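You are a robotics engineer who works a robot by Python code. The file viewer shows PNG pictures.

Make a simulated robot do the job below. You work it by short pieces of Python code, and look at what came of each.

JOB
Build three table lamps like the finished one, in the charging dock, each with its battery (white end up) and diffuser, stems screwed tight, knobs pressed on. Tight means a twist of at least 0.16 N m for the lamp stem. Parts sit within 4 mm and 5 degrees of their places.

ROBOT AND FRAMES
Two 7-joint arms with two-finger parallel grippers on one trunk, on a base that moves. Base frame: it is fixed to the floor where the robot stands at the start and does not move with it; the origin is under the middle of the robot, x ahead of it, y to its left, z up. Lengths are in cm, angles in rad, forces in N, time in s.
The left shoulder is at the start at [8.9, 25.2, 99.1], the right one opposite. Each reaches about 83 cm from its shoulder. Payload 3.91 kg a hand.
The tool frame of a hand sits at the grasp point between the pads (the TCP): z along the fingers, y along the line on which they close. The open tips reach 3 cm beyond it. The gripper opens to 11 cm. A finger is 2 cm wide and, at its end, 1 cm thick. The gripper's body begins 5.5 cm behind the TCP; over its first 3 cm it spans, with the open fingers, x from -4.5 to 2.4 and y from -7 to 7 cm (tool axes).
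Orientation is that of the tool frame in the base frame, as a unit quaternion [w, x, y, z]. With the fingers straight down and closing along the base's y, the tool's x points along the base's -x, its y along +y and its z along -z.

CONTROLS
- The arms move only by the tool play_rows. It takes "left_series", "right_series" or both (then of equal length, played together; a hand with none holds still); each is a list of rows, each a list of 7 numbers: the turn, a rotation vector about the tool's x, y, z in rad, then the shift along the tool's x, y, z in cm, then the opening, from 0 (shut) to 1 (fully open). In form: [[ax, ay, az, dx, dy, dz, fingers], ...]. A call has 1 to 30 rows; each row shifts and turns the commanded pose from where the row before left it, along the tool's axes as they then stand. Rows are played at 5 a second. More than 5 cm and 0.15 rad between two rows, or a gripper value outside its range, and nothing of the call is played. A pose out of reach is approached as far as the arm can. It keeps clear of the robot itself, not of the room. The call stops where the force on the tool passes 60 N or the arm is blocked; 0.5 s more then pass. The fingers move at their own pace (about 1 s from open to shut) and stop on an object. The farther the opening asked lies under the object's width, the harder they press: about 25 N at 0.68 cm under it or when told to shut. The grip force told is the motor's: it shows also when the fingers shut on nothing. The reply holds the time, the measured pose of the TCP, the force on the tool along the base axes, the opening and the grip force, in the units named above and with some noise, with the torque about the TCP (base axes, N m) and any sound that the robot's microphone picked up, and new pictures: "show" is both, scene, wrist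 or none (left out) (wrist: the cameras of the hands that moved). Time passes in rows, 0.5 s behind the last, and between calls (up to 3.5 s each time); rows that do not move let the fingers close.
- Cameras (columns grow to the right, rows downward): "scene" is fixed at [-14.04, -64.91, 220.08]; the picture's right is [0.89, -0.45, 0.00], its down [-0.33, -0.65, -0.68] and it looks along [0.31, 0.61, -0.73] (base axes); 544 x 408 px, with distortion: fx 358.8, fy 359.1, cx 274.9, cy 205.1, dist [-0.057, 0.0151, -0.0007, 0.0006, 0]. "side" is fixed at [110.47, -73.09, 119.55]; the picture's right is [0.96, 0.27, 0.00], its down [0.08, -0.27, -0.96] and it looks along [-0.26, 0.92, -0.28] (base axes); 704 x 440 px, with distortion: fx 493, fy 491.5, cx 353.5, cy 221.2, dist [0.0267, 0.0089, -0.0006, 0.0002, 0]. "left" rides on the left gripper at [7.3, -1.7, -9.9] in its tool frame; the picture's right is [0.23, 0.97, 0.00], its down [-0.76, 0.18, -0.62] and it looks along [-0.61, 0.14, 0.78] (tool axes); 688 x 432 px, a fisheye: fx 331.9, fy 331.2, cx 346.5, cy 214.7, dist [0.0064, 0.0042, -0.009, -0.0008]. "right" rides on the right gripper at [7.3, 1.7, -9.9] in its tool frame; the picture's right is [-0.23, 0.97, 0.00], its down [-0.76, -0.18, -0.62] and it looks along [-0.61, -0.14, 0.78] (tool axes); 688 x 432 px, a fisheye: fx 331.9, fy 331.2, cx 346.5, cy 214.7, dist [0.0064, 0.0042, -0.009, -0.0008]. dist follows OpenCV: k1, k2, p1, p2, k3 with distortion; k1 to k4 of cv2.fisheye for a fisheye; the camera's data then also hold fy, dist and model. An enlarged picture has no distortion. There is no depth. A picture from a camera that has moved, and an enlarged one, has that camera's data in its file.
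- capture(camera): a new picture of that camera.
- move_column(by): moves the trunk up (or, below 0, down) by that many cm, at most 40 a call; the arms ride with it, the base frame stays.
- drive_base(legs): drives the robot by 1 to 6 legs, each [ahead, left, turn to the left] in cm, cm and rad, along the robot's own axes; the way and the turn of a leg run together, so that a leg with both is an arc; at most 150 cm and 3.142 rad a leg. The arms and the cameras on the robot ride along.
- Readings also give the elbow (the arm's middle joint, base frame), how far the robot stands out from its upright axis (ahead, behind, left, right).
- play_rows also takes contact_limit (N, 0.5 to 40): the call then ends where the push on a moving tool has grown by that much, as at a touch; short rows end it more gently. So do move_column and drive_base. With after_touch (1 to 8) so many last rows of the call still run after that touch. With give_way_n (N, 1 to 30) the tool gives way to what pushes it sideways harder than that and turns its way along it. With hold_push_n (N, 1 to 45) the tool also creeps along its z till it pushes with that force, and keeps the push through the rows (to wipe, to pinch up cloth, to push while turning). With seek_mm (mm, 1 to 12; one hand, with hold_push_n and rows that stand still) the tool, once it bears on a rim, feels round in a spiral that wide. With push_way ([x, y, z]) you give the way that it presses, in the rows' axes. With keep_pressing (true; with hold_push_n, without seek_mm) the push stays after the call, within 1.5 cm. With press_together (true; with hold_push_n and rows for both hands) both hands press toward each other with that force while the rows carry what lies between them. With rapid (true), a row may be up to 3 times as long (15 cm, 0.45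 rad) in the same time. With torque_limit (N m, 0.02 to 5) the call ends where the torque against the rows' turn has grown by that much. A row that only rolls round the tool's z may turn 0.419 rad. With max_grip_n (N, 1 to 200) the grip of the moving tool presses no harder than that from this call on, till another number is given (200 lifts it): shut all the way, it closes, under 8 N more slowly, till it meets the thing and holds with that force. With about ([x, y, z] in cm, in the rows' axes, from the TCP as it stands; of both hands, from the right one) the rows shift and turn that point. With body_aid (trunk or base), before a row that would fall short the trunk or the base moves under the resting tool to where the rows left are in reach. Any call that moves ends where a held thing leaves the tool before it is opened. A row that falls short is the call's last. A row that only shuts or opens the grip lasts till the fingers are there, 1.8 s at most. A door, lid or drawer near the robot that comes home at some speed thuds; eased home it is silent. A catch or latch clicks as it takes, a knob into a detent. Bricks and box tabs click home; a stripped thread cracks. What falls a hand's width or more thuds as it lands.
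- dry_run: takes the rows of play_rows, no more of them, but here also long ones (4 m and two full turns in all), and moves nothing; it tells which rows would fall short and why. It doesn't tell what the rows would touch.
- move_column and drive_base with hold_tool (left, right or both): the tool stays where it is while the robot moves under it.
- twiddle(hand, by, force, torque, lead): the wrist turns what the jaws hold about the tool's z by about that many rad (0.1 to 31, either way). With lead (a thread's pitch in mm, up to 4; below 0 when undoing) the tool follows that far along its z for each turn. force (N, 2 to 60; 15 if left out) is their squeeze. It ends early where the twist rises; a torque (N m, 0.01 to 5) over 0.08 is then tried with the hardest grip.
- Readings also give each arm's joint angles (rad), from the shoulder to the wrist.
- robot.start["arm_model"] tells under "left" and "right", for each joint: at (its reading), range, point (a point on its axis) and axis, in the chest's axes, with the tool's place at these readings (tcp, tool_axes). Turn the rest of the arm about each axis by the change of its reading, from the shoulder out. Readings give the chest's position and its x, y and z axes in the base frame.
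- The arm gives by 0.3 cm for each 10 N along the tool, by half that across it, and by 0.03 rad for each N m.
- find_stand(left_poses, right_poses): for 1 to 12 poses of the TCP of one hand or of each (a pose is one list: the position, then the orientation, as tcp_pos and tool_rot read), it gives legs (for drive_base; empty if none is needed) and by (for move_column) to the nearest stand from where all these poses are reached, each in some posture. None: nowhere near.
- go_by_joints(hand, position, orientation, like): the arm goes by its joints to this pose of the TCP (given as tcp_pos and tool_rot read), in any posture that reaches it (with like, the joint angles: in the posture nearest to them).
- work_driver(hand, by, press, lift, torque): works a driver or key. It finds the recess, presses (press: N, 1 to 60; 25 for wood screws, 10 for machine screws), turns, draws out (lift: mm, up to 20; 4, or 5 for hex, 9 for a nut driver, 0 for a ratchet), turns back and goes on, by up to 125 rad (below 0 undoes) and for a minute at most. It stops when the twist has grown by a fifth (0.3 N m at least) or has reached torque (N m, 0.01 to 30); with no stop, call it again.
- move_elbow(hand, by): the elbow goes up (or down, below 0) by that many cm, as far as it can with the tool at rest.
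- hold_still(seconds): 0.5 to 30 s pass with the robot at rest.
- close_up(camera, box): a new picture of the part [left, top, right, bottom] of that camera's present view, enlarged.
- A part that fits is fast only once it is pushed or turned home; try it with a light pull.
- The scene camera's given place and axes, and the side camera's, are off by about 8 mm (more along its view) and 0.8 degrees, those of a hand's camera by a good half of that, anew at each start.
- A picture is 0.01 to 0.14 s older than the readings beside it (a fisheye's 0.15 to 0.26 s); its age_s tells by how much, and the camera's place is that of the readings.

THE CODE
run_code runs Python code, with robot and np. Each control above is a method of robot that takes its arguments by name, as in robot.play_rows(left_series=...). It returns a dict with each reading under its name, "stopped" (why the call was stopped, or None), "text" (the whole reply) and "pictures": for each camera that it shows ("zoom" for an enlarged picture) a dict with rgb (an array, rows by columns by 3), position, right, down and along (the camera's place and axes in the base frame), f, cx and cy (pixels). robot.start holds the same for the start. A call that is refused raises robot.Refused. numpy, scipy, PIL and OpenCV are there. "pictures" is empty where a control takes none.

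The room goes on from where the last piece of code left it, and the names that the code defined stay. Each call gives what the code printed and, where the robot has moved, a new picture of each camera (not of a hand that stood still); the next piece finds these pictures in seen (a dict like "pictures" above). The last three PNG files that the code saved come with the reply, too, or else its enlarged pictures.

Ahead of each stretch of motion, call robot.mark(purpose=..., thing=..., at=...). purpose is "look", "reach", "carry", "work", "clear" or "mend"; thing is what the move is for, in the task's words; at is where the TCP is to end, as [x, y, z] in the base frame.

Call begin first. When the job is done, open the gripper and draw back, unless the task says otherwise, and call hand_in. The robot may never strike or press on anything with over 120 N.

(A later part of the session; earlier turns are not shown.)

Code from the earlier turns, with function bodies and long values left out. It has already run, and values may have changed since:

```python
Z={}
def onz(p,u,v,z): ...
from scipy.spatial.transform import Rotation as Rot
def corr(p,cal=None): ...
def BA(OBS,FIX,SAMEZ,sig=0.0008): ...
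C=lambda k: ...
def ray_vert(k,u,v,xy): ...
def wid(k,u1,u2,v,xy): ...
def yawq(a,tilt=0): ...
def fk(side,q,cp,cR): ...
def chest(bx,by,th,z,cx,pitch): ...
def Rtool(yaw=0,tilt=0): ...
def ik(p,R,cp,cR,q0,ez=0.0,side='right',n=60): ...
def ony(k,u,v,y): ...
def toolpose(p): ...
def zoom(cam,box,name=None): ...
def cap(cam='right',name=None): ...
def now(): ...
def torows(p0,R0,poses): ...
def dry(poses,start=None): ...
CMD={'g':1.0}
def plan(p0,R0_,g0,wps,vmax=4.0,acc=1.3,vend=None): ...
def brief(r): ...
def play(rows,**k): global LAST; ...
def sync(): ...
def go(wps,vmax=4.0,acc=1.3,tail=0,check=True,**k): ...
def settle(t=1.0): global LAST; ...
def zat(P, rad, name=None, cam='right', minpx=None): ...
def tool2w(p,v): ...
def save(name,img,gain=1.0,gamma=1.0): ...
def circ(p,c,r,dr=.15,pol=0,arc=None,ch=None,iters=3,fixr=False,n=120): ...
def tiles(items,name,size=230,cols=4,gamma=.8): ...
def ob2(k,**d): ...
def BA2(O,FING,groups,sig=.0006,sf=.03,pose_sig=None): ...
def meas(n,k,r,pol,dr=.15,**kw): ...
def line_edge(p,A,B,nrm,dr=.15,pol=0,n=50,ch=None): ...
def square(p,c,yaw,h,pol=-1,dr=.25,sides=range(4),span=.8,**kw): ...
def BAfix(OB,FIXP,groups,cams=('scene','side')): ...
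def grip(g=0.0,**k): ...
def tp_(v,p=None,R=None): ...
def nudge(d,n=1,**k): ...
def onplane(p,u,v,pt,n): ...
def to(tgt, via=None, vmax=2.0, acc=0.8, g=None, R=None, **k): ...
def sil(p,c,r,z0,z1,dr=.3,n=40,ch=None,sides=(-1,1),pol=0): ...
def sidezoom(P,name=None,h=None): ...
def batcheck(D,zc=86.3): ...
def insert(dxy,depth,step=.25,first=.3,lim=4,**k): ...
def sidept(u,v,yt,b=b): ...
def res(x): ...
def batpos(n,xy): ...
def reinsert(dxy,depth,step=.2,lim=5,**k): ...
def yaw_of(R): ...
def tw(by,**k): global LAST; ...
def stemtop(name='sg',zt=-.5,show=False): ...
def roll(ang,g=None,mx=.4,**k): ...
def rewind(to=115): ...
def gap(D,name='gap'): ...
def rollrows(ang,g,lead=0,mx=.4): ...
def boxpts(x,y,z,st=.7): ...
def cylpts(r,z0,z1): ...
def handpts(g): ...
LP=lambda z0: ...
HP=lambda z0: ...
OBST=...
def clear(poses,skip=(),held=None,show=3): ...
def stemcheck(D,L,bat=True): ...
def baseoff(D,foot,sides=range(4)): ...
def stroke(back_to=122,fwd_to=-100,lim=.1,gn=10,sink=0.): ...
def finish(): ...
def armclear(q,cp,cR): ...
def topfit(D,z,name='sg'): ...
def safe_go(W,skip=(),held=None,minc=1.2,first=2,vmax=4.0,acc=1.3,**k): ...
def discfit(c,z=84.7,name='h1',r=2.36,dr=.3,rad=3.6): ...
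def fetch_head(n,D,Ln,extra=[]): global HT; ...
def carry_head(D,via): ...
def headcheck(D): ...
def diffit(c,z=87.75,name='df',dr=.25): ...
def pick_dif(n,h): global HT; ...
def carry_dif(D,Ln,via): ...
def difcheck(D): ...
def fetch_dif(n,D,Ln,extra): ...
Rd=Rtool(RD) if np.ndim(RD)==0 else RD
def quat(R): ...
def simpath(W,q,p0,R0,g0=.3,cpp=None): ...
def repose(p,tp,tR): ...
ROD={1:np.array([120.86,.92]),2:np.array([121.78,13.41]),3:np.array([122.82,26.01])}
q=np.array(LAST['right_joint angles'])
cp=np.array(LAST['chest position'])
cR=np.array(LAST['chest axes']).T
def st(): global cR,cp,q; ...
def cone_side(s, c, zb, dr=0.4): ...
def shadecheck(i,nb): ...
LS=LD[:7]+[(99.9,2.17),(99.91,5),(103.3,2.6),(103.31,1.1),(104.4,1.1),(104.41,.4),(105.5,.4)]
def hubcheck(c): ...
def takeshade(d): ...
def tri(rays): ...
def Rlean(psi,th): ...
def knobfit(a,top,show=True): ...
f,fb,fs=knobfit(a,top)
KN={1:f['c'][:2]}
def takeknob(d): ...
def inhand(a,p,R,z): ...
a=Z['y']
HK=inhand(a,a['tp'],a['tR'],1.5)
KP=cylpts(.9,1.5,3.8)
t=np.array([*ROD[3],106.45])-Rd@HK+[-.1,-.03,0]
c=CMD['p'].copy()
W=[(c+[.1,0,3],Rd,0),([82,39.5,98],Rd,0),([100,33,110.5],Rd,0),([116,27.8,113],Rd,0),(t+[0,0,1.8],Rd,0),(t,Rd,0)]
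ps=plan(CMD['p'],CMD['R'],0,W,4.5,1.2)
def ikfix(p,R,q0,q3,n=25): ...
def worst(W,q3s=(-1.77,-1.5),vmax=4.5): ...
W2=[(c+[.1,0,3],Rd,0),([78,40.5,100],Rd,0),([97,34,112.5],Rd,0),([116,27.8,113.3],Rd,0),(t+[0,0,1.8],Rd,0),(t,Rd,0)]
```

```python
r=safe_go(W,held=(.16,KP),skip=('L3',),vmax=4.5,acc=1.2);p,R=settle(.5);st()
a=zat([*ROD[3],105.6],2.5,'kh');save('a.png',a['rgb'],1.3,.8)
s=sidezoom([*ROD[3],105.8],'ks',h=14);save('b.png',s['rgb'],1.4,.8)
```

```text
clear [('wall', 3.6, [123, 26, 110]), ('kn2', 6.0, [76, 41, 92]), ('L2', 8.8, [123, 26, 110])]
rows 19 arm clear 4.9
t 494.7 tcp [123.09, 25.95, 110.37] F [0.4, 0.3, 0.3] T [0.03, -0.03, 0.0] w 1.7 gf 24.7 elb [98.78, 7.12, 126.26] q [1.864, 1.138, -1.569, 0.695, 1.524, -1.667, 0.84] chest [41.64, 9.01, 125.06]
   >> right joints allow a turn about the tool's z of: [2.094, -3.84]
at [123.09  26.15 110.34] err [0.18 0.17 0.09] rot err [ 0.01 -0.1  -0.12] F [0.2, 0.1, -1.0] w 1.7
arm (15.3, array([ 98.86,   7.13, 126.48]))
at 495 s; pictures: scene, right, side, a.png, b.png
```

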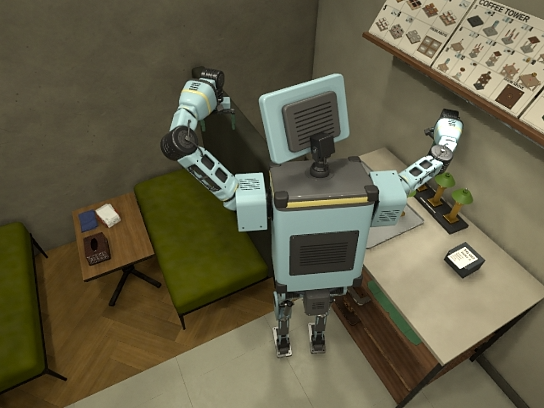

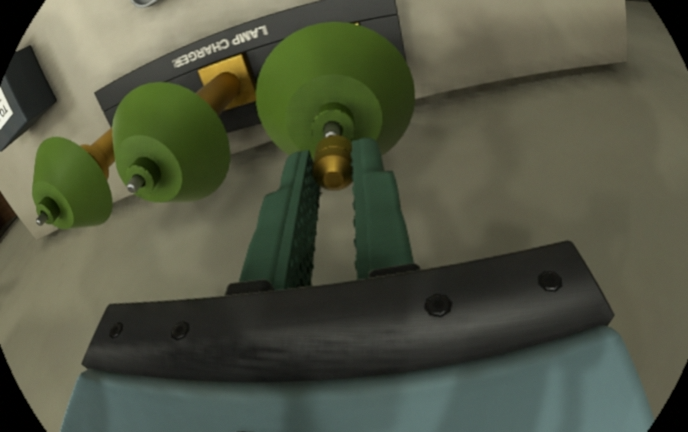

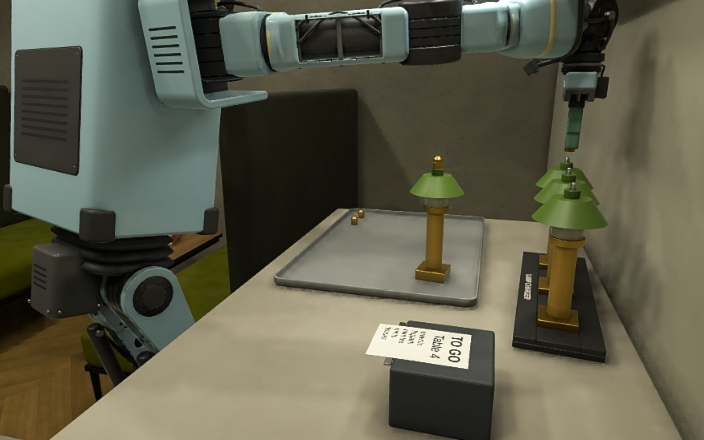

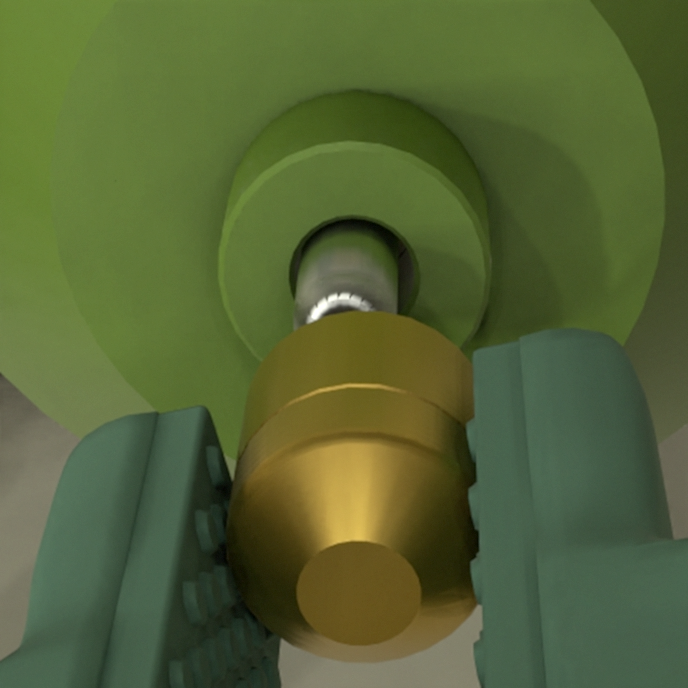

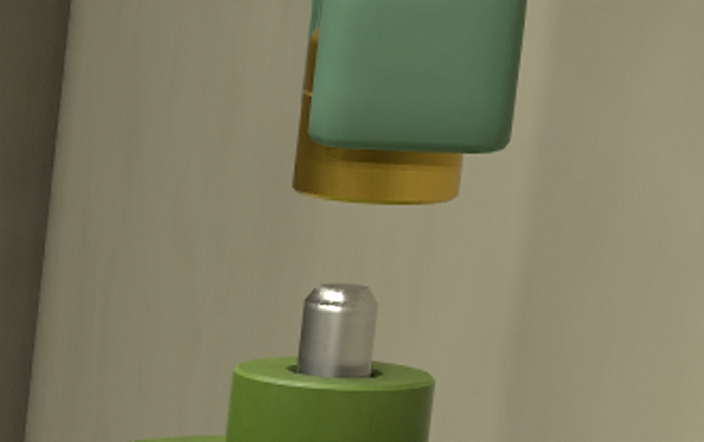

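```python
def knobcheck(i,a=None,s=None,rodguess=None):
    tp,tR=now();ft=tp+tR@HK;zb=ft[2];g=ROD[i] if rodguess is None else rodguess
    a=a or zat([*ROD[i],105.6],2.5,'kh');s=s or sidezoom([*ROD[i],105.8],'ks',h={1:18,2:16,3:14}[i])
    a=repose(a,tp,tR)
    fb=circ(a,ft,.9,dr=.15,pol=-1,arc=(125,235),ch=[1,-.5,-.7],fixr=True)
    fh=circ(a,[*g,104.35],1.09,dr=.3,pol=0,arc=(80,280));fo=circ(a,fh['c'],.5,dr=.12,pol=1,arc=(100,260))
    sr=sil(a,fo['c'],.4,104.55,105.15,dr=.17,ch=[-1,0,1.6],pol=-1)
    sk=sil(a,fb['c'],.9,zb+.1,zb+1.0,dr=.12,ch=[1,-1,0],pol=-1)
    dz=-.25+{1:.12,2:.05,3:0}[i]*0
    pk=sil(s,fb['c'],.9,zb+dz+.05,zb+dz+.35,dr=.3,ch=[1,0,-1],pol=-1);pr=sil(s,fo['c'],.4,104.35,104.9,dr=.3,ch=[-1,-1,2.2],pol=0)
    n1=sr['n'];d1=float((sr['c']-fb['c'][:2])@n1+sr['off'].mean());n2=pr['n'];d2=float((pr['c']-pk['c'])@n2+pr['off'].mean()-pk['off'].mean())
    d=np.linalg.solve(np.array([n1,n2]),[d1,d2])
    print('foot',fb['c'],round(fb['frac'],2),'hub',fh['c'],round(fh['r'],3),'hole',fo['c'],'rod r',round(sr['r'],3),round(sr['frac'],2),'| side r',round(pk['r'],3),round(pr['r'],3),round(pk['frac'],2),round(pr['frac'],2))
    print('d hand lateral',round(d1,3),n1,'side',round(d2,3),n2,'=> d',np.round(d,3),' hole-foot',fo['c'][:2]-fb['c'][:2],'knob sil off',sk['off'],'gap',round(zb-105.45,2))
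    tiles([(a,fb,'foot'),(a,fh,'hub'),(a,sr,'rod'),(s,pk,'knob'),(s,pr,'rod')],'t.png',cols=5);return d
d=knobcheck(3,Z['kh'],Z['ks'])
```

```text
foot [122.91  26.15 106.54] 0.98 hub [122.69  26.05 104.35] 1.093 hole [122.72  26.05 104.35] rod r 0.321 0.76 | side r 0.894 0.402 1.0 0.88
d hand lateral 0.146 [-0.37 -0.93] side -0.224 [ 0.99 -0.12] => d [-0.23 -0.06]  hole-foot [-0.19 -0.1 ] knob sil off [0.08 0.08] gap 1.09
at 495 s; pictures: t.png
```

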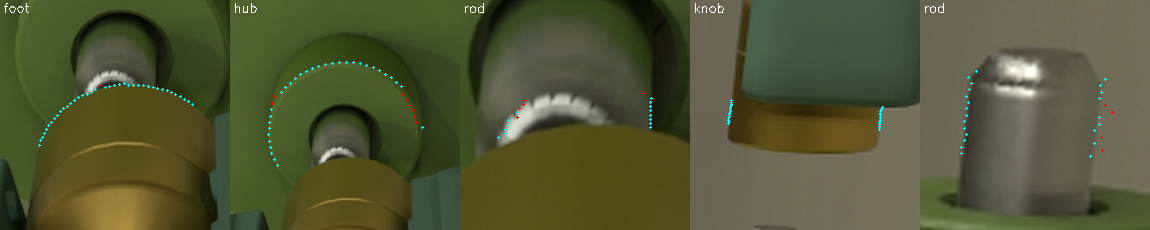

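```python
a=corr(Z['kh']);m=(onz(a,296,292,104.7)+onz(a,399,292,104.7))/2;print(m,(m[:2]-[122.91,26.15])@np.array([-.37,-.93]))
c=CMD['p'].copy();ps=[(c+[-.16,-.08,-.3],Rd,0),(c+[-.21,-.11,-.65],Rd,0)]
r=play(torows(c,CMD['R'],ps),contact_limit=3);CMD['p']=ps[-1][0]
a=zat([*ROD[3],105.3],2.2,'kh');save('a.png',a['rgb'],1.3,.8)
s=sidezoom([*ROD[3],105.4],'ks',h=14);save('b.png',s['rgb'],1.4,.8)
d=knobcheck(3,a,s)
```

```text
[122.67  26.02 104.7 ] 0.20865105402746906
t 496.0 tcp [123.01, 25.96, 109.55] F [0.4, 0.4, -0.4] T [-0.04, -0.02, -0.01] w 1.7 gf 26.1 elb [98.96, 6.48, 126.21] q [1.845, 1.159, -1.566, 0.737, 1.531, -1.653, 0.86] chest [41.65, 9.0, 125.06]
   >> right joints allow a turn about the tool's z of: [2.094, -3.84]
foot [122.61  25.91 105.92] 1.0 hub [122.52  26.03 104.35] 1.09 hole [122.54  26.02 104.35] rod r 0.415 0.6 | side r 0.894 0.21 1.0 0.86
d hand lateral -0.038 [-0.34 -0.94] side -0.199 [ 0.99 -0.12] => d [-0.19  0.11]  hole-foot [-0.07  0.11] knob sil off [0.08 0.08] gap 0.47
at 496 s; pictures: scene, right, side, a.png, b.png, t.png
```

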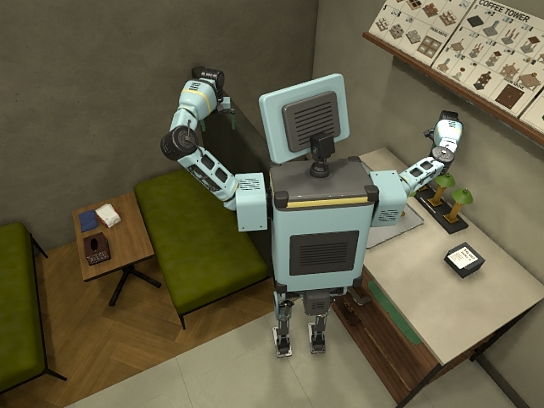

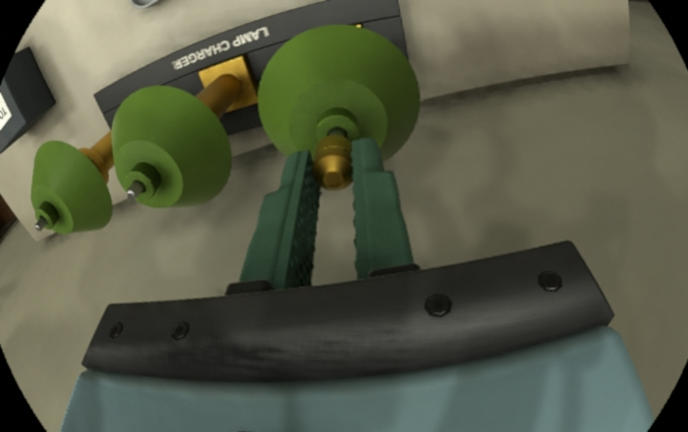

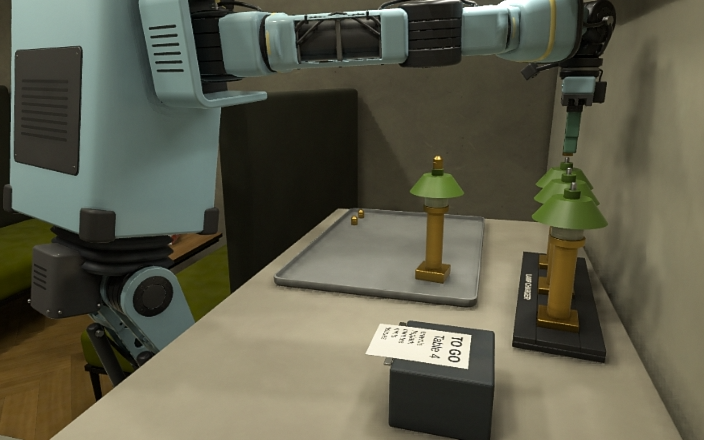

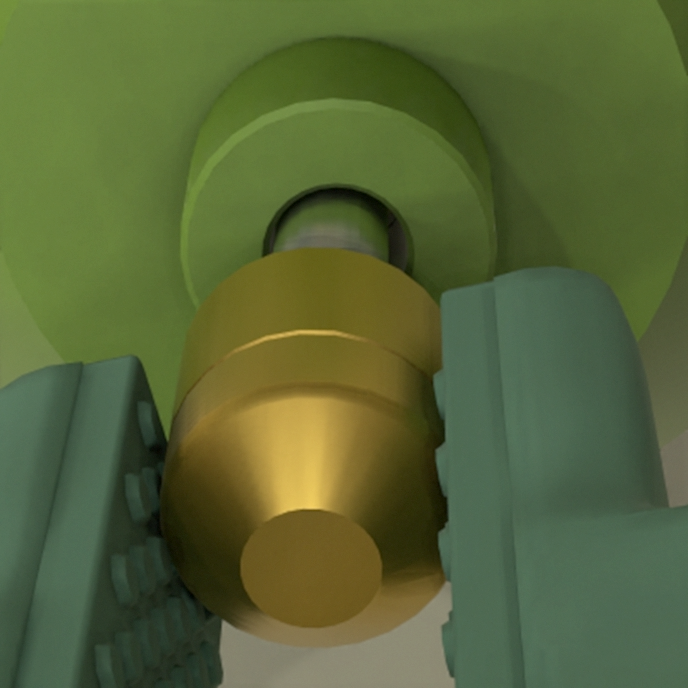

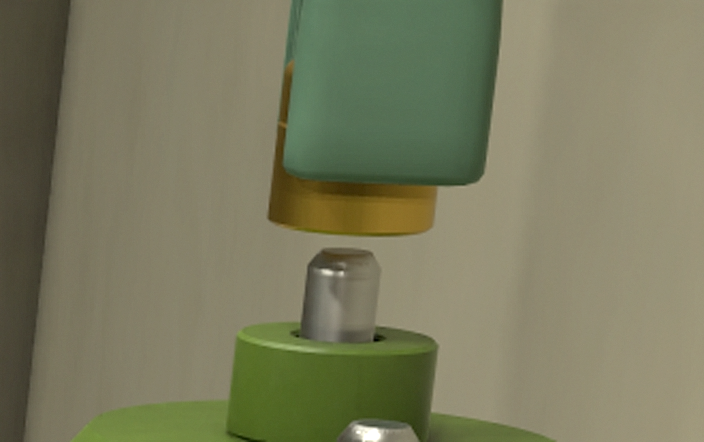

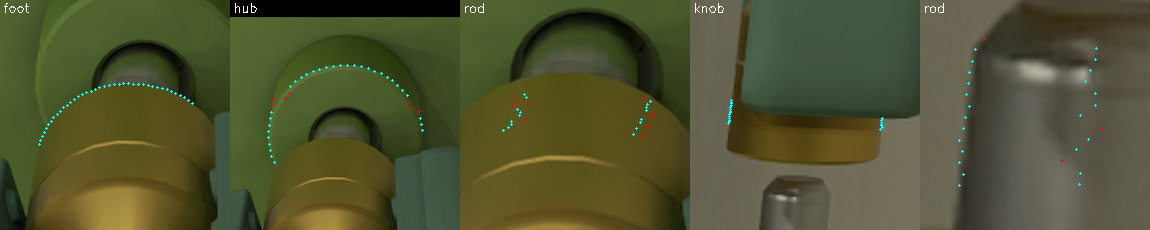

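```python
r=insert([-.02,.03],1.7,first=.15,step=.15,lim=4)
p,R=now();print(p,'foot z',(p+R@HK)[2],r['stopped'])
a=zat([*ROD[3],105.3],2.2,'kh');save('a.png',a['rgb'],1.3,.8)
s=sidezoom([*ROD[3],105.4],'ks',h=14);save('b.png',s['rgb'],1.4,.8)
```

```text
t 499.1 tcp [122.86, 25.9, 108.31] F [-0.1, 0.0, -0.4] T [0.0, -0.03, -0.01] w 1.7 gf 25.1 elb [99.04, 6.48, 125.64] q [1.812, 1.166, -1.557, 0.749, 1.539, -1.628, 0.867] chest [41.63, 9.0, 125.06]
   >> right joints allow a turn about the tool's z of: [2.094, -3.84] | heard: snap | stopped in row 12 (right hand): the force on the tool changed by as much as was asked; the commanded pose now lies on the row's line, as far along as the tool got
[122.83  25.8  108.26] foot z 104.46089766282968 stopped in row 12 (right hand): the force on the tool changed by as much as was asked; the commanded pose now lies on the row's line, as far along as the tool got
at 499 s; pictures: scene, right, side, a.png, b.png
```

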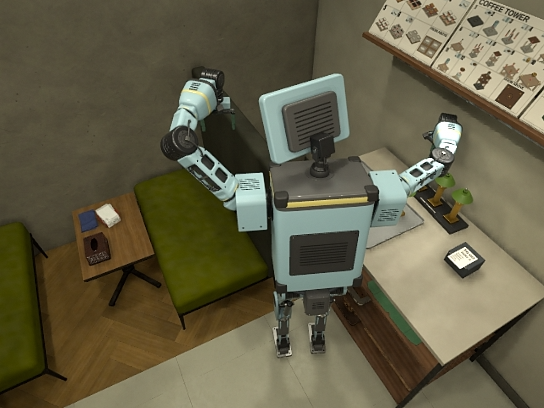

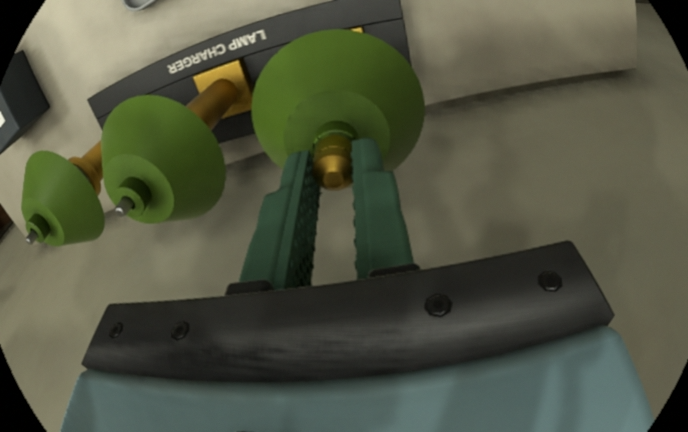

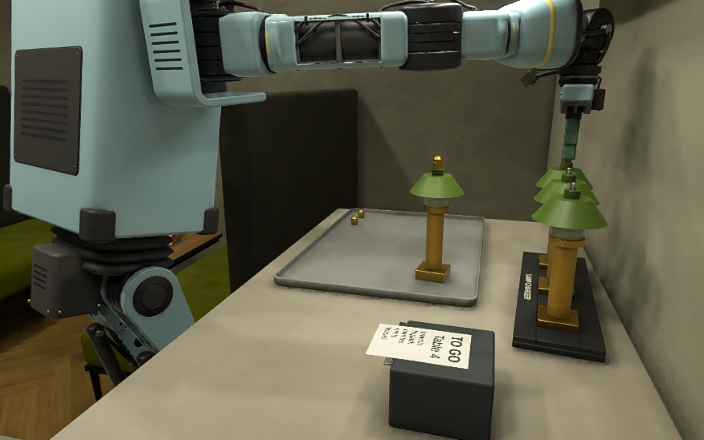

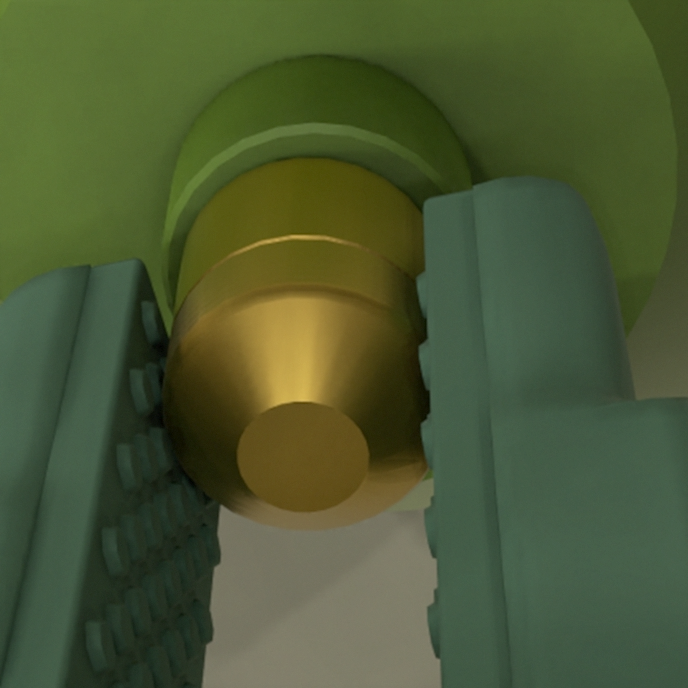

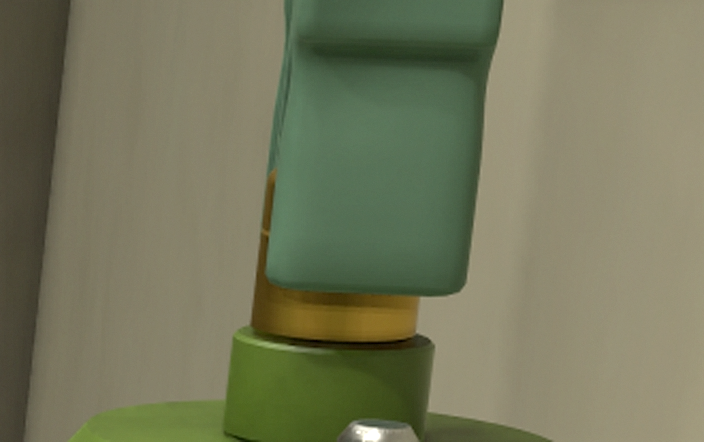

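```python
robot.mark(purpose='work',thing='knob',at=[122.8,25.9,108.2])
s0=sidezoom([*ROD[3],101.5],'k0',h=36)
c=CMD['p'].copy()
r=play([[0,0,0,0,0,.1,0]]*7,contact_limit=12);p1,R=now();print('pressed',p1,'foot z',(p1+R@HK)[2])
s1=sidezoom([*ROD[3],101.5],'k1',h=36);s=sidezoom([*ROD[3],105.4],'ks',h=14);save('b.png',s['rgb'],1.4,.8)
save('a.png',np.hstack([s0['rgb'],s1['rgb']]),1.4,.8)
```

```text
t 500.9 tcp [122.89, 25.9, 108.31] F [-0.1, 0.5, 2.2] T [0.05, -0.03, -0.04] w 1.7 gf 24.6 elb [98.98, 6.29, 125.77] q [1.808, 1.164, -1.552, 0.742, 1.538, -1.628, 0.862] chest [41.72, 8.94, 125.07]
   >> right joints allow a turn about the tool's z of: [2.094, -3.84] | stopped in row 7 (right hand): the force on the tool changed by as much as was asked; the commanded pose now lies on the row's line, as far along as the tool got
pressed [122.86  25.81 108.26] foot z 104.46049209654451
at 501 s; pictures: scene, side, b.png, a.png
```

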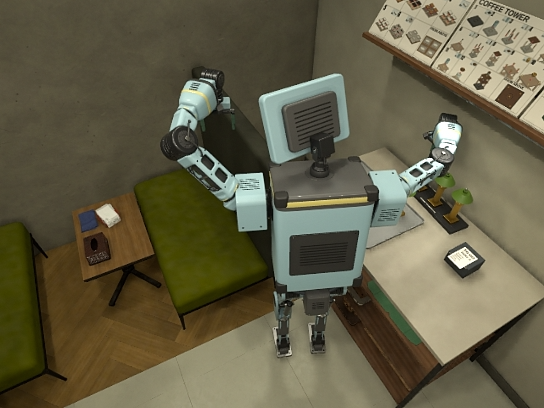

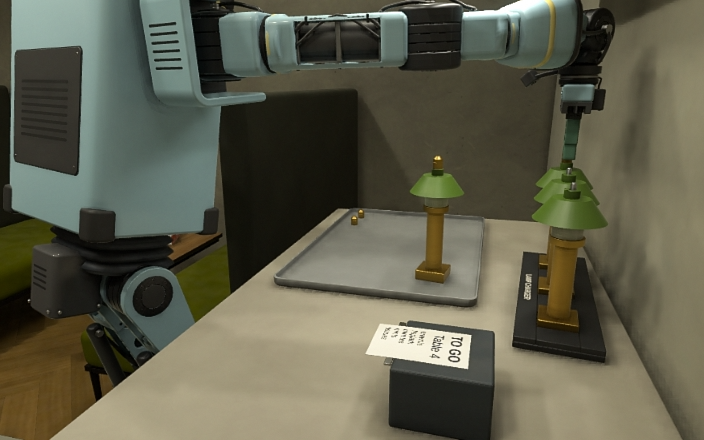

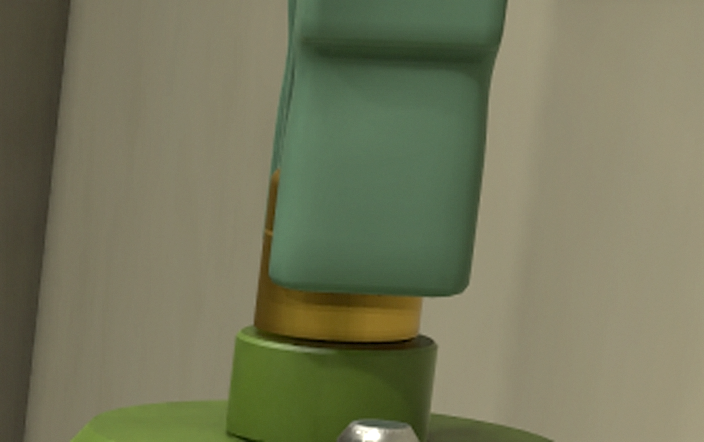

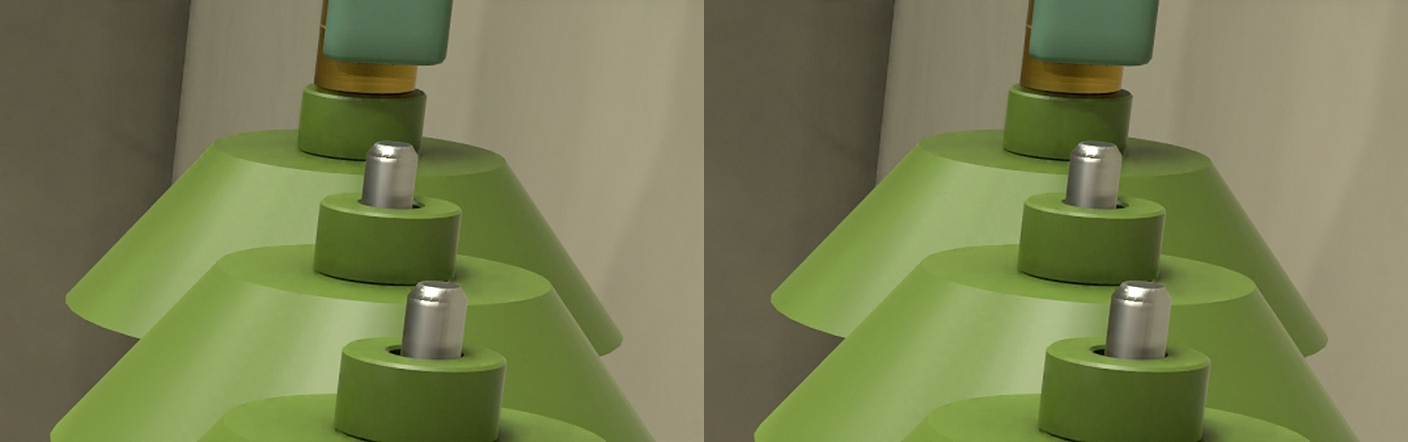

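```python
g0=sidezoom([*ROD[3],91],'k0',h=62)
r=play([[0,0,0,0,0,-.1,0]]*3+[[0]*7]*2,contact_limit=5);p2,R=now();print('pulled',p2,'foot z',(p2+R@HK)[2],r['stopped'])
g1=sidezoom([*ROD[3],91],'k1',h=62);s=sidezoom([*ROD[3],105.4],'ks',h=14);save('b.png',s['rgb'],1.4,.8)
save('a.png',np.hstack([g0['rgb'][:,200:500],g1['rgb'][:,200:500]]),1.4,.8)
s=sidezoom([*(ROD[3]-[2,0]),96.5],'ks',h=14);save('c.png',s['rgb'],1.4,.8)
```

```text
t 502.1 tcp [122.96, 25.74, 108.53] F [-0.4, 0.9, -1.5] T [0.05, 0.02, -0.01] w 1.7 gf 25.7 elb [99.08, 6.45, 125.55] q [1.813, 1.162, -1.55, 0.737, 1.534, -1.634, 0.859] chest [41.77, 8.97, 125.14]
   >> right joints allow a turn about the tool's z of: [2.094, -3.84]
pulled [122.87  25.82 108.49] foot z 104.6909810705629 None
at 502 s; pictures: scene, side, b.png, a.png, c.png
```

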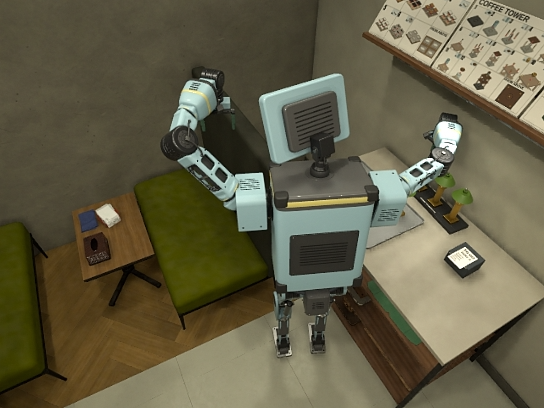

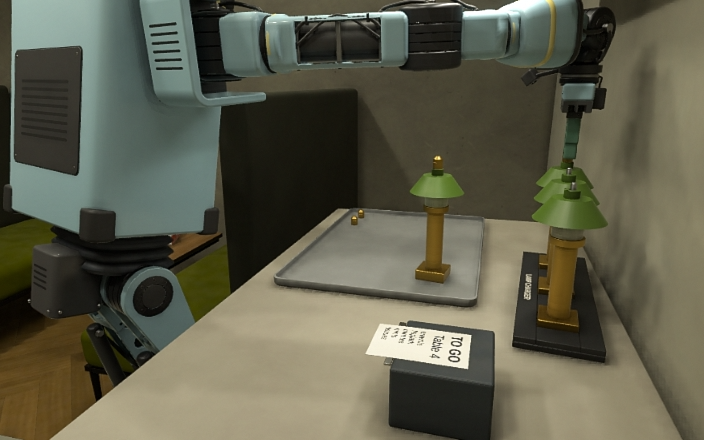

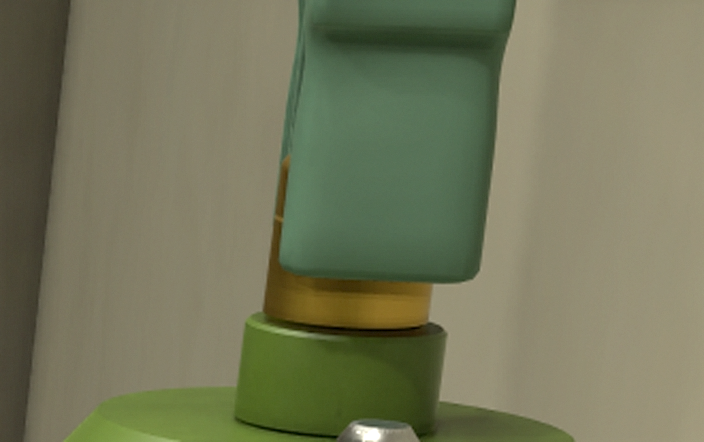

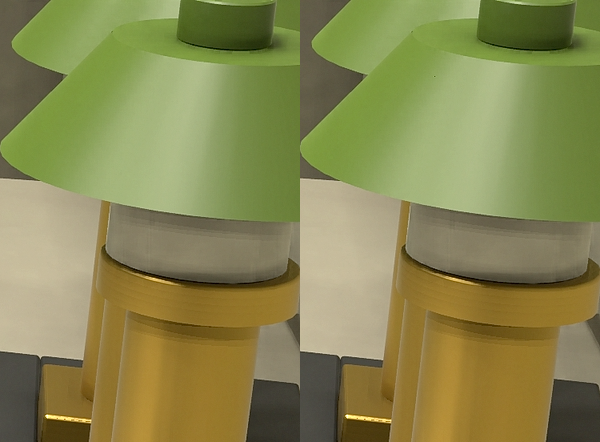

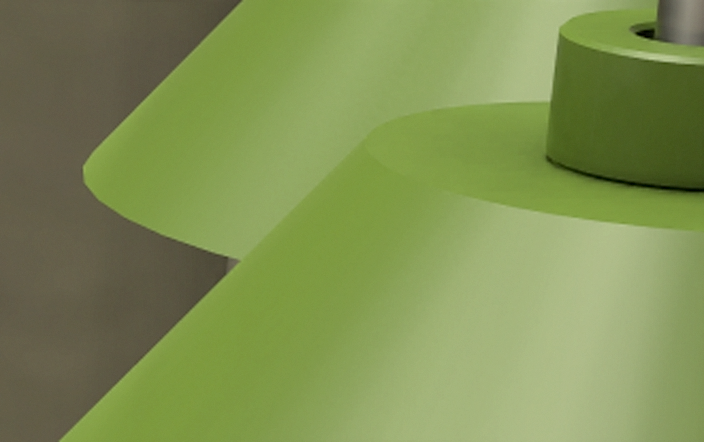

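```python
r=play([[0,0,0,.06,0.03,.12,0]]+[[0,0,0,0,0,.12,0]]*4,contact_limit=5);p,R=now();print('down',p,'foot z',(p+R@HK)[2],r['stopped'])
s=sidezoom([*ROD[3],105.4],'ks',h=14);save('c.png',s['rgb'],1.4,.8)
assert r['stopped'] and (p+R@HK)[2]<104.62
LK=LS[:-2]+[(104.41,.9),(106.8,.9)];OBST['L3']=(ROD[3],LK)
robot.mark(purpose='clear',thing='knob',at=[122.7,26,111.5])
sync();grip(.29);c=CMD['p'].copy()
robot.mark(purpose='reach',thing='knob',at=[74.9,48.5,86])
k=KN[2]+[-.2,-.3]
W=[(c+[-.2,0,2.4],Rd,.29),(c+[-5,2,4.4],Rd,.29),([100,37,110],Rd,.29),([81,45.5,100],Rd,.29),([k[0]+.2,k[1]-.1,93],Rd,.29),([*k,89.0],Rd,.29)]
worst(W)
safe_go(W,skip=('kn2',),first=3,vmax=4.5);p,R=settle(.5);st()
a=zat([*KN[2],83.5],2.5,'kn');save('a.png',a['rgb'],1.2,.8)
f,fb,fs=knobfit(a,[*KN[2],84.55],show=False);print('d',f['c']-a['tp'])
s=sidezoom([*ROD[3],104.5],'ks',h=18);save('b.png',s['rgb'],1.4,.8)
```

```text
t 503.7 tcp [122.86, 25.87, 108.35] F [0.3, -0.3, 0.3] T [-0.05, 0.0, 0.0] w 1.7 gf 25.5 elb [99.22, 6.24, 125.85] q [1.806, 1.164, -1.546, 0.744, 1.532, -1.63, 0.864] chest [41.75, 8.96, 125.14]
   >> right joints allow a turn about the tool's z of: [2.094, -3.84] | stopped in row 5 (right hand): the force on the tool changed by as much as was asked; the commanded pose now lies on the row's line, as far along as the tool got
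down [122.73  25.86 108.38] foot z 104.58316936023778 stopped in row 5 (right hand): the force on the tool changed by as much as was asked; the commanded pose now lies on the row's line, as far along as the tool got
t 504.3 tcp [122.85, 25.88, 108.36] F [-0.1, 0.4, 0.7] T [0.01, 0.01, 0.0] w 3.18 gf 0.0 elb [98.95, 6.31, 125.51] q [1.806, 1.164, -1.546, 0.745, 1.532, -1.63, 0.866] chest [41.75, 8.96, 125.14]
   >> right joints allow a turn about the tool's z of: [2.094, -3.84]
-1.77 [15.9, 16.8, 17.7, 17.5, 16.7, 16.1, 15.6, 15.3, 15.2, 14.9, 14.2, 13.3, 12.4, 11.6, 11.2, 10.6, 9.8, 9.3, 9.2]
-1.5 [14.8, 15.6, 16.4, 16.7, 15.9, 15.1, 14.5, 14.1, 13.4, 12.4, 11.2, 9.8, 8.4, 7.5, 7.2, 6.8, 6.3, 6.0, 5.9]
clear [('kn3', 3.7, [75, 48, 89]), ('L3', 6.1, [116, 29, 113]), ('wall', 10.9, [116, 29, 113])]
rows 19 arm clear 8.1
t 508.5 tcp [74.89, 48.1, 88.81] F [-0.4, -0.5, 0.0] T [-0.01, 0.0, -0.02] w 3.18 gf 0.1 elb [90.13, 22.84, 116.26] q [1.47, 0.565, -1.667, 1.532, 1.333, -1.325, 2.295] chest [41.74, 8.92, 125.19]
   >> right joints allow a turn about the tool's z of: [0.698, -5.236]
at [74.9  48.13 88.74] err [ 0.19 -0.11 -0.26] rot err [-0.35 -0.22 -0.19] F [0.5, 0.1, 0.0] w 3.18
arm (7.7, array([ 90.39,  22.97, 116.2 ]))
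top [74.95 48.4  84.55] 0.401 1.0 | foot [74.97 48.4  82.25] 1.0 | shoulder [74.99 48.39 83.95] 0.89 1.0
d [ 0.05  0.27 -4.19]
at 509 s; pictures: scene, right, side, c.png, a.png, b.png
```

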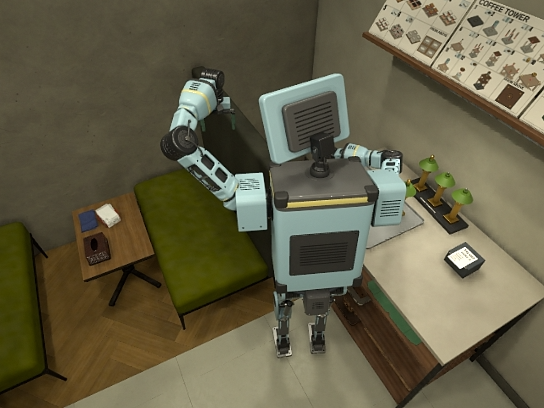

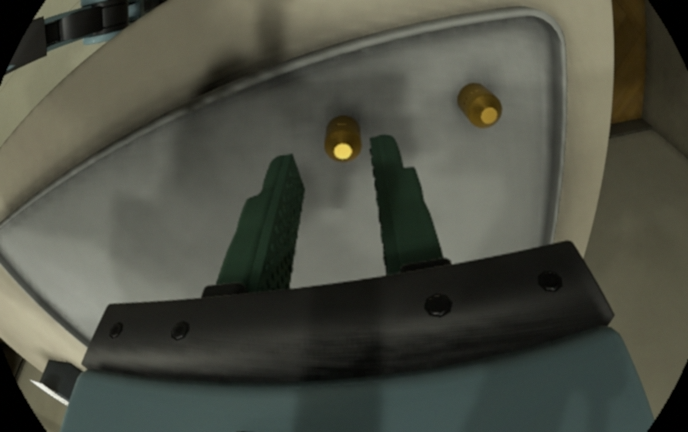

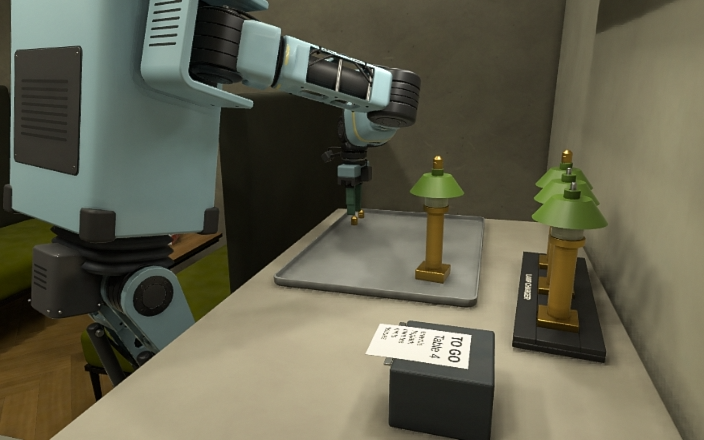

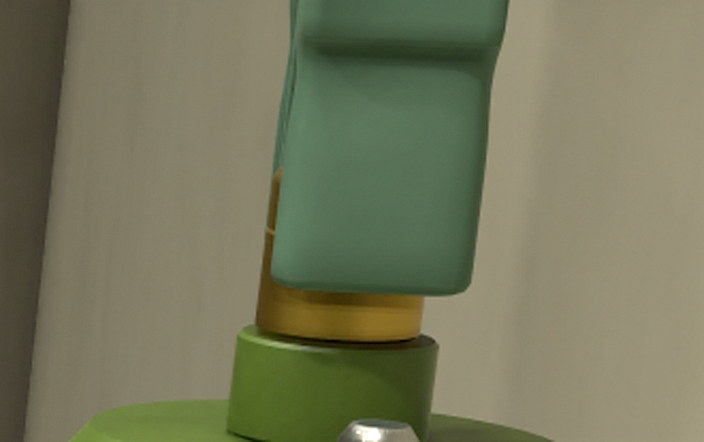

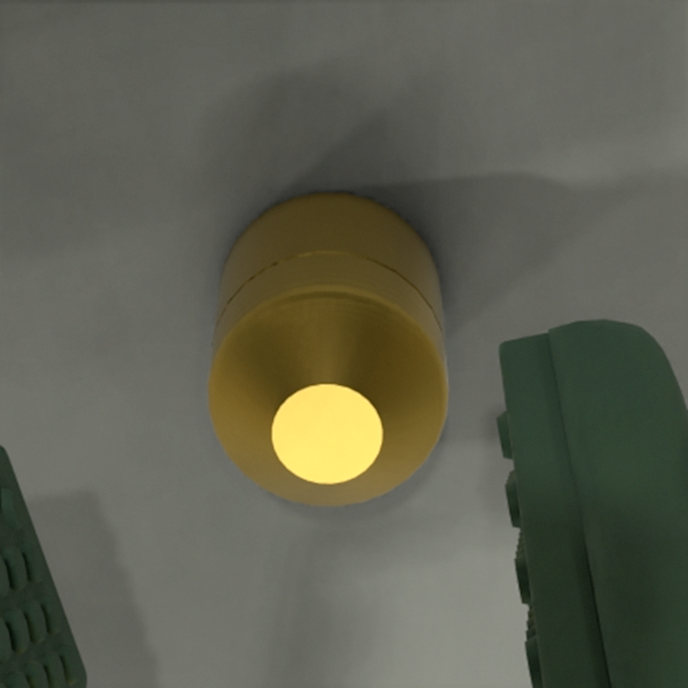

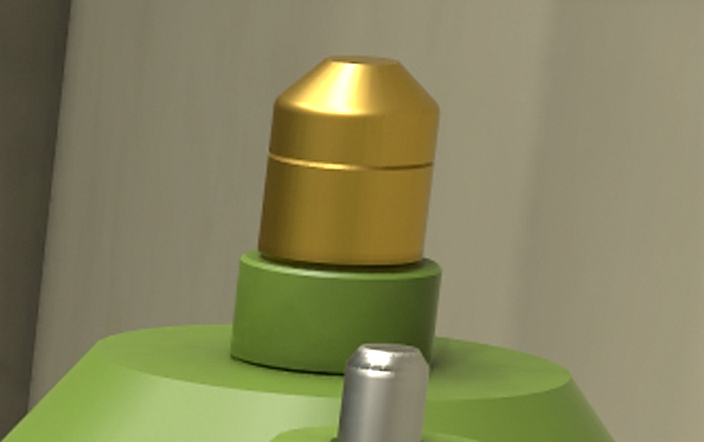

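```python
def takeknob(d):
    c=CMD['p'].copy();m=np.array([d[0],d[1],d[2]+1.42])
    ps=[(c+m*[.7,.7,.15],Rd,.29),(c+m*[.75,.75,.45],Rd,.28),(c+m*[.75,.75,.77],Rd,.26),(c+m*[.75,.75,1],Rd,.25)]
    r=play(torows(c,CMD['R'],ps),contact_limit=5);CMD['p']=ps[-1][0];CMD['g']=.25
    if r['stopped']: raise RuntimeError('touch')
    grip(0,max_grip_n=200);p,R=now();st()
    a=zat(p+R@[0,0,2.3],2.5,'y');save('a.png',a['rgb'],1.2,.8)
    s=sidezoom(p+R@[0,0,2.3],'x',h=18);save('b.png',s['rgb'],1.4,.8)
    return inhand(a,a['tp'],a['tR'],float(np.clip(p[2]-84.55,1.35,1.55)))
HK=takeknob(f['c']-Z['kn']['tp']);del OBST['kn2']
t=np.array([*ROD[2],106.35])-Rd@HK+[-.2,0,0]
c=CMD['p'].copy()
W=[(c+[.1,0,3],Rd,0),([82,44,98.5],Rd,0),([100,30.5,111.5],Rd,0),([115,18,113.3],Rd,0),(t+[0,0,1.8],Rd,0),(t,Rd,0)]
ps=plan(CMD['p'],CMD['R'],0,W,4.5,1.2);clear(ps[2:],held=(.16,KP),show=5);worst(W)
```

```text
t 510.8 tcp [74.97, 48.47, 85.75] F [0.4, 0.8, -0.2] T [0.0, -0.01, -0.01] w 2.75 gf 0.0 elb [89.25, 23.33, 115.11] q [1.438, 0.536, -1.7, 1.468, 1.318, -1.267, 2.276] chest [41.76, 8.96, 125.14]
   >> right joints allow a turn about the tool's z of: [0.698, -5.236]
t 511.4 tcp [74.98, 48.46, 85.79] F [-0.6, 0.5, 0.7] T [-0.02, 0.0, -0.03] w 1.73 gf 25.1 elb [89.25, 23.33, 115.11] q [1.438, 0.536, -1.698, 1.47, 1.318, -1.269, 2.276] chest [41.76, 8.97, 125.13]
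   >> right joints allow a turn about the tool's z of: [0.698, -5.236]
arm (7.6, array([ 89.63,  23.38, 114.93]))
top [-0.06  0.01  1.35] 0.3526 0.58 foot [-0.05 -0.04  3.65] 1.0
clear [('L2', 0.7, [122, 13, 110]), ('wall', 5.0, [122, 13, 110]), ('kn3', 6.2, [76, 48, 92]), ('lamp', 7.9, [107, 25, 113]), ('L3', 8.6, [117, 17, 113])]
-1.77 [8.7, 9.3, 9.8, 10.0, 10.7, 11.9, 13.2, 14.1, 14.5, 14.9, 15.3, 15.8, 16.4, 17.3, 18.4, 19.4, 20.1, 20.3, 19.7, 19.5]
-1.5 [5.8, 6.0, 6.1, 6.0, 6.8, 8.4, 10.2, 12.0, 13.2, 14.0, 14.6, 15.2, 16.1, 17.2, 18.3, 19.4, 20.1, 20.2, 19.6, 19.4]
at 511 s; pictures: scene, right, side, a.png, b.png, t.png
```

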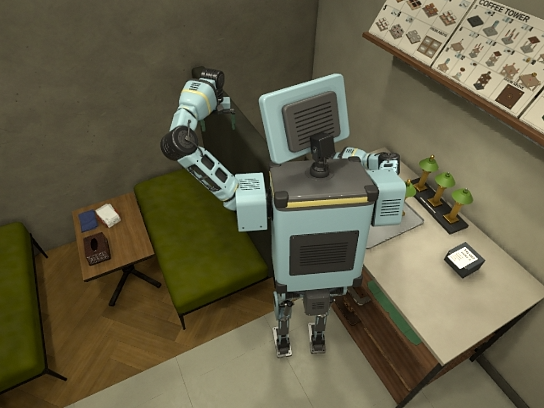

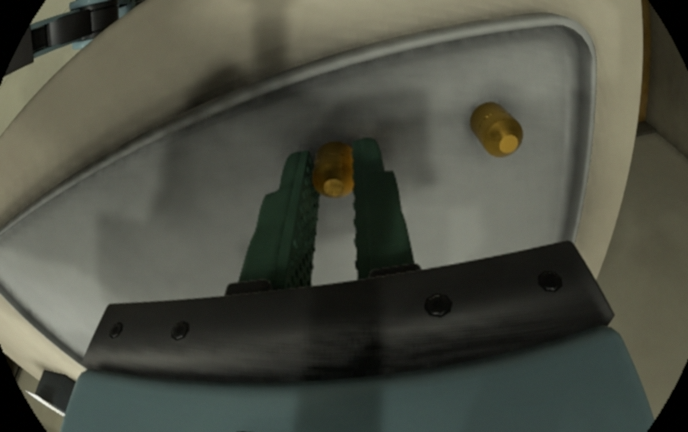

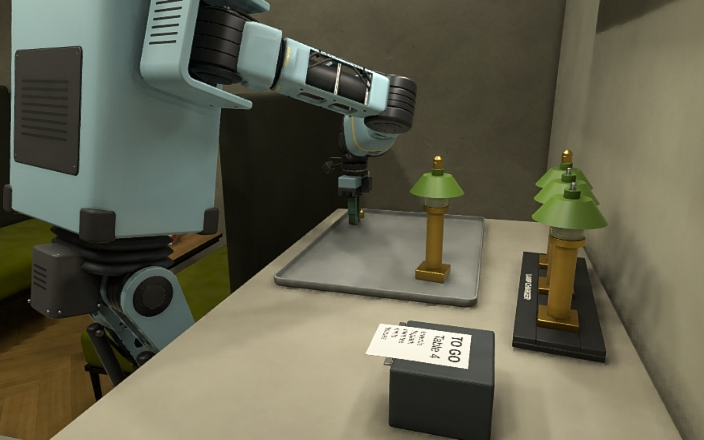

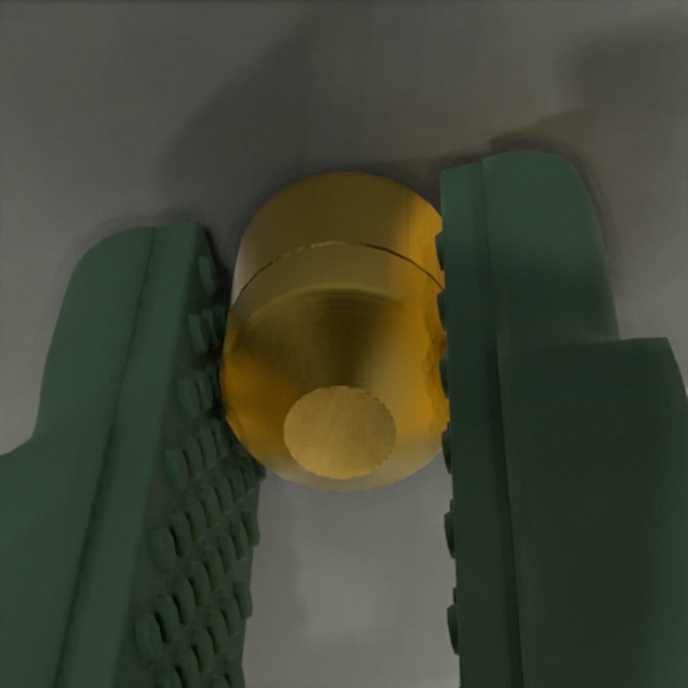

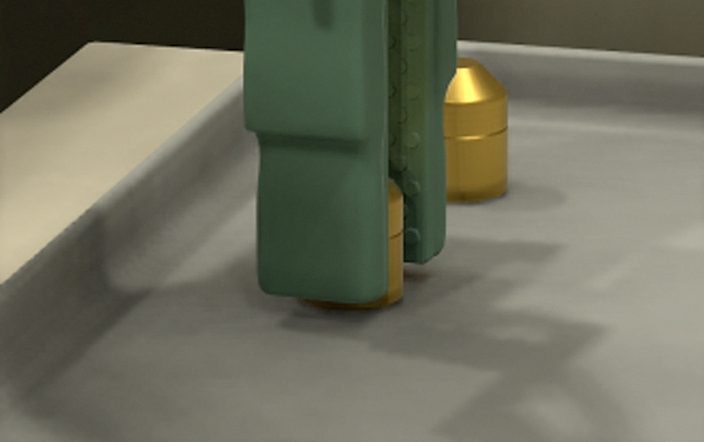

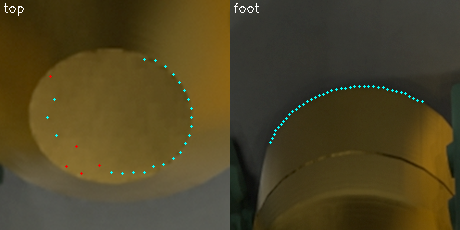

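```python
a=Z['y'];fb=circ(a,a['tp']+a['tR']@[0,0,3.54],.9,dr=.15,pol=-1,arc=(130,230),ch=[1,0,-1.2],fixr=True);HK=a['tR'].T@(fb['c']-a['tp']);print(HK)
t=np.array([*ROD[2],106.35])-Rd@HK+[-.2,0,0]
W=[(c+[.1,0,3],Rd,0),([82,44,98.5],Rd,0),([100,30.5,111.5],Rd,0),([115,18,113.3],Rd,0),(t+[0,0,1.8],Rd,0),(t,Rd,0)]
robot.mark(purpose='carry',thing='knob',at=[121.6,13.4,108])
r=safe_go(W,held=(.16,KP),skip=('L2',),vmax=4.5,acc=1.2);p,R=settle(.5);st()
a=zat([*ROD[2],105.6],2.5,'kh');save('a.png',a['rgb'],1.3,.8)
s=sidezoom([*ROD[2],105.8],'ks',h=16);save('b.png',s['rgb'],1.4,.8)
d=knobcheck(2,a,s)
```

```text
[ 0.   -0.02  3.54]
clear [('wall', 4.9, [122, 13, 110]), ('kn3', 6.2, [76, 48, 92]), ('lamp', 7.9, [107, 25, 113]), ('L1', 8.5, [122, 13, 110])]
rows 20 arm clear 7.7
t 515.8 tcp [121.71, 13.49, 109.95] F [-0.1, -0.2, -0.2] T [0.02, -0.01, 0.01] w 1.73 gf 25.2 elb [98.25, -6.18, 125.07] q [1.702, 1.546, -1.374, 1.15, 1.503, -1.702, 0.883] chest [41.77, 8.98, 125.12]
   >> right joints allow a turn about the tool's z of: [2.094, -3.84]
at [121.61  13.44 109.71] err [ 0.03  0.01 -0.18] rot err [-0.44 -0.25 -0.21] F [-0.3, -0.3, 0.1] w 1.73
arm (19.3, array([ 98.42,  -6.35, 125.12]))
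foot [121.63  13.39 106.17] 1.0 hub [121.64  13.44 104.35] 1.091 hole [121.67  13.43 104.35] rod r 0.459 0.47 | side r 1.007 0.399 0.63 0.97
d hand lateral -0.048 [-0.35 -0.94] side 0.114 [ 0.99 -0.13] => d [0.12 0.01]  hole-foot [0.04 0.04] knob sil off [0.1 0.1] gap 0.72
at 516 s; pictures: scene, right, side, a.png, b.png, t.png
```

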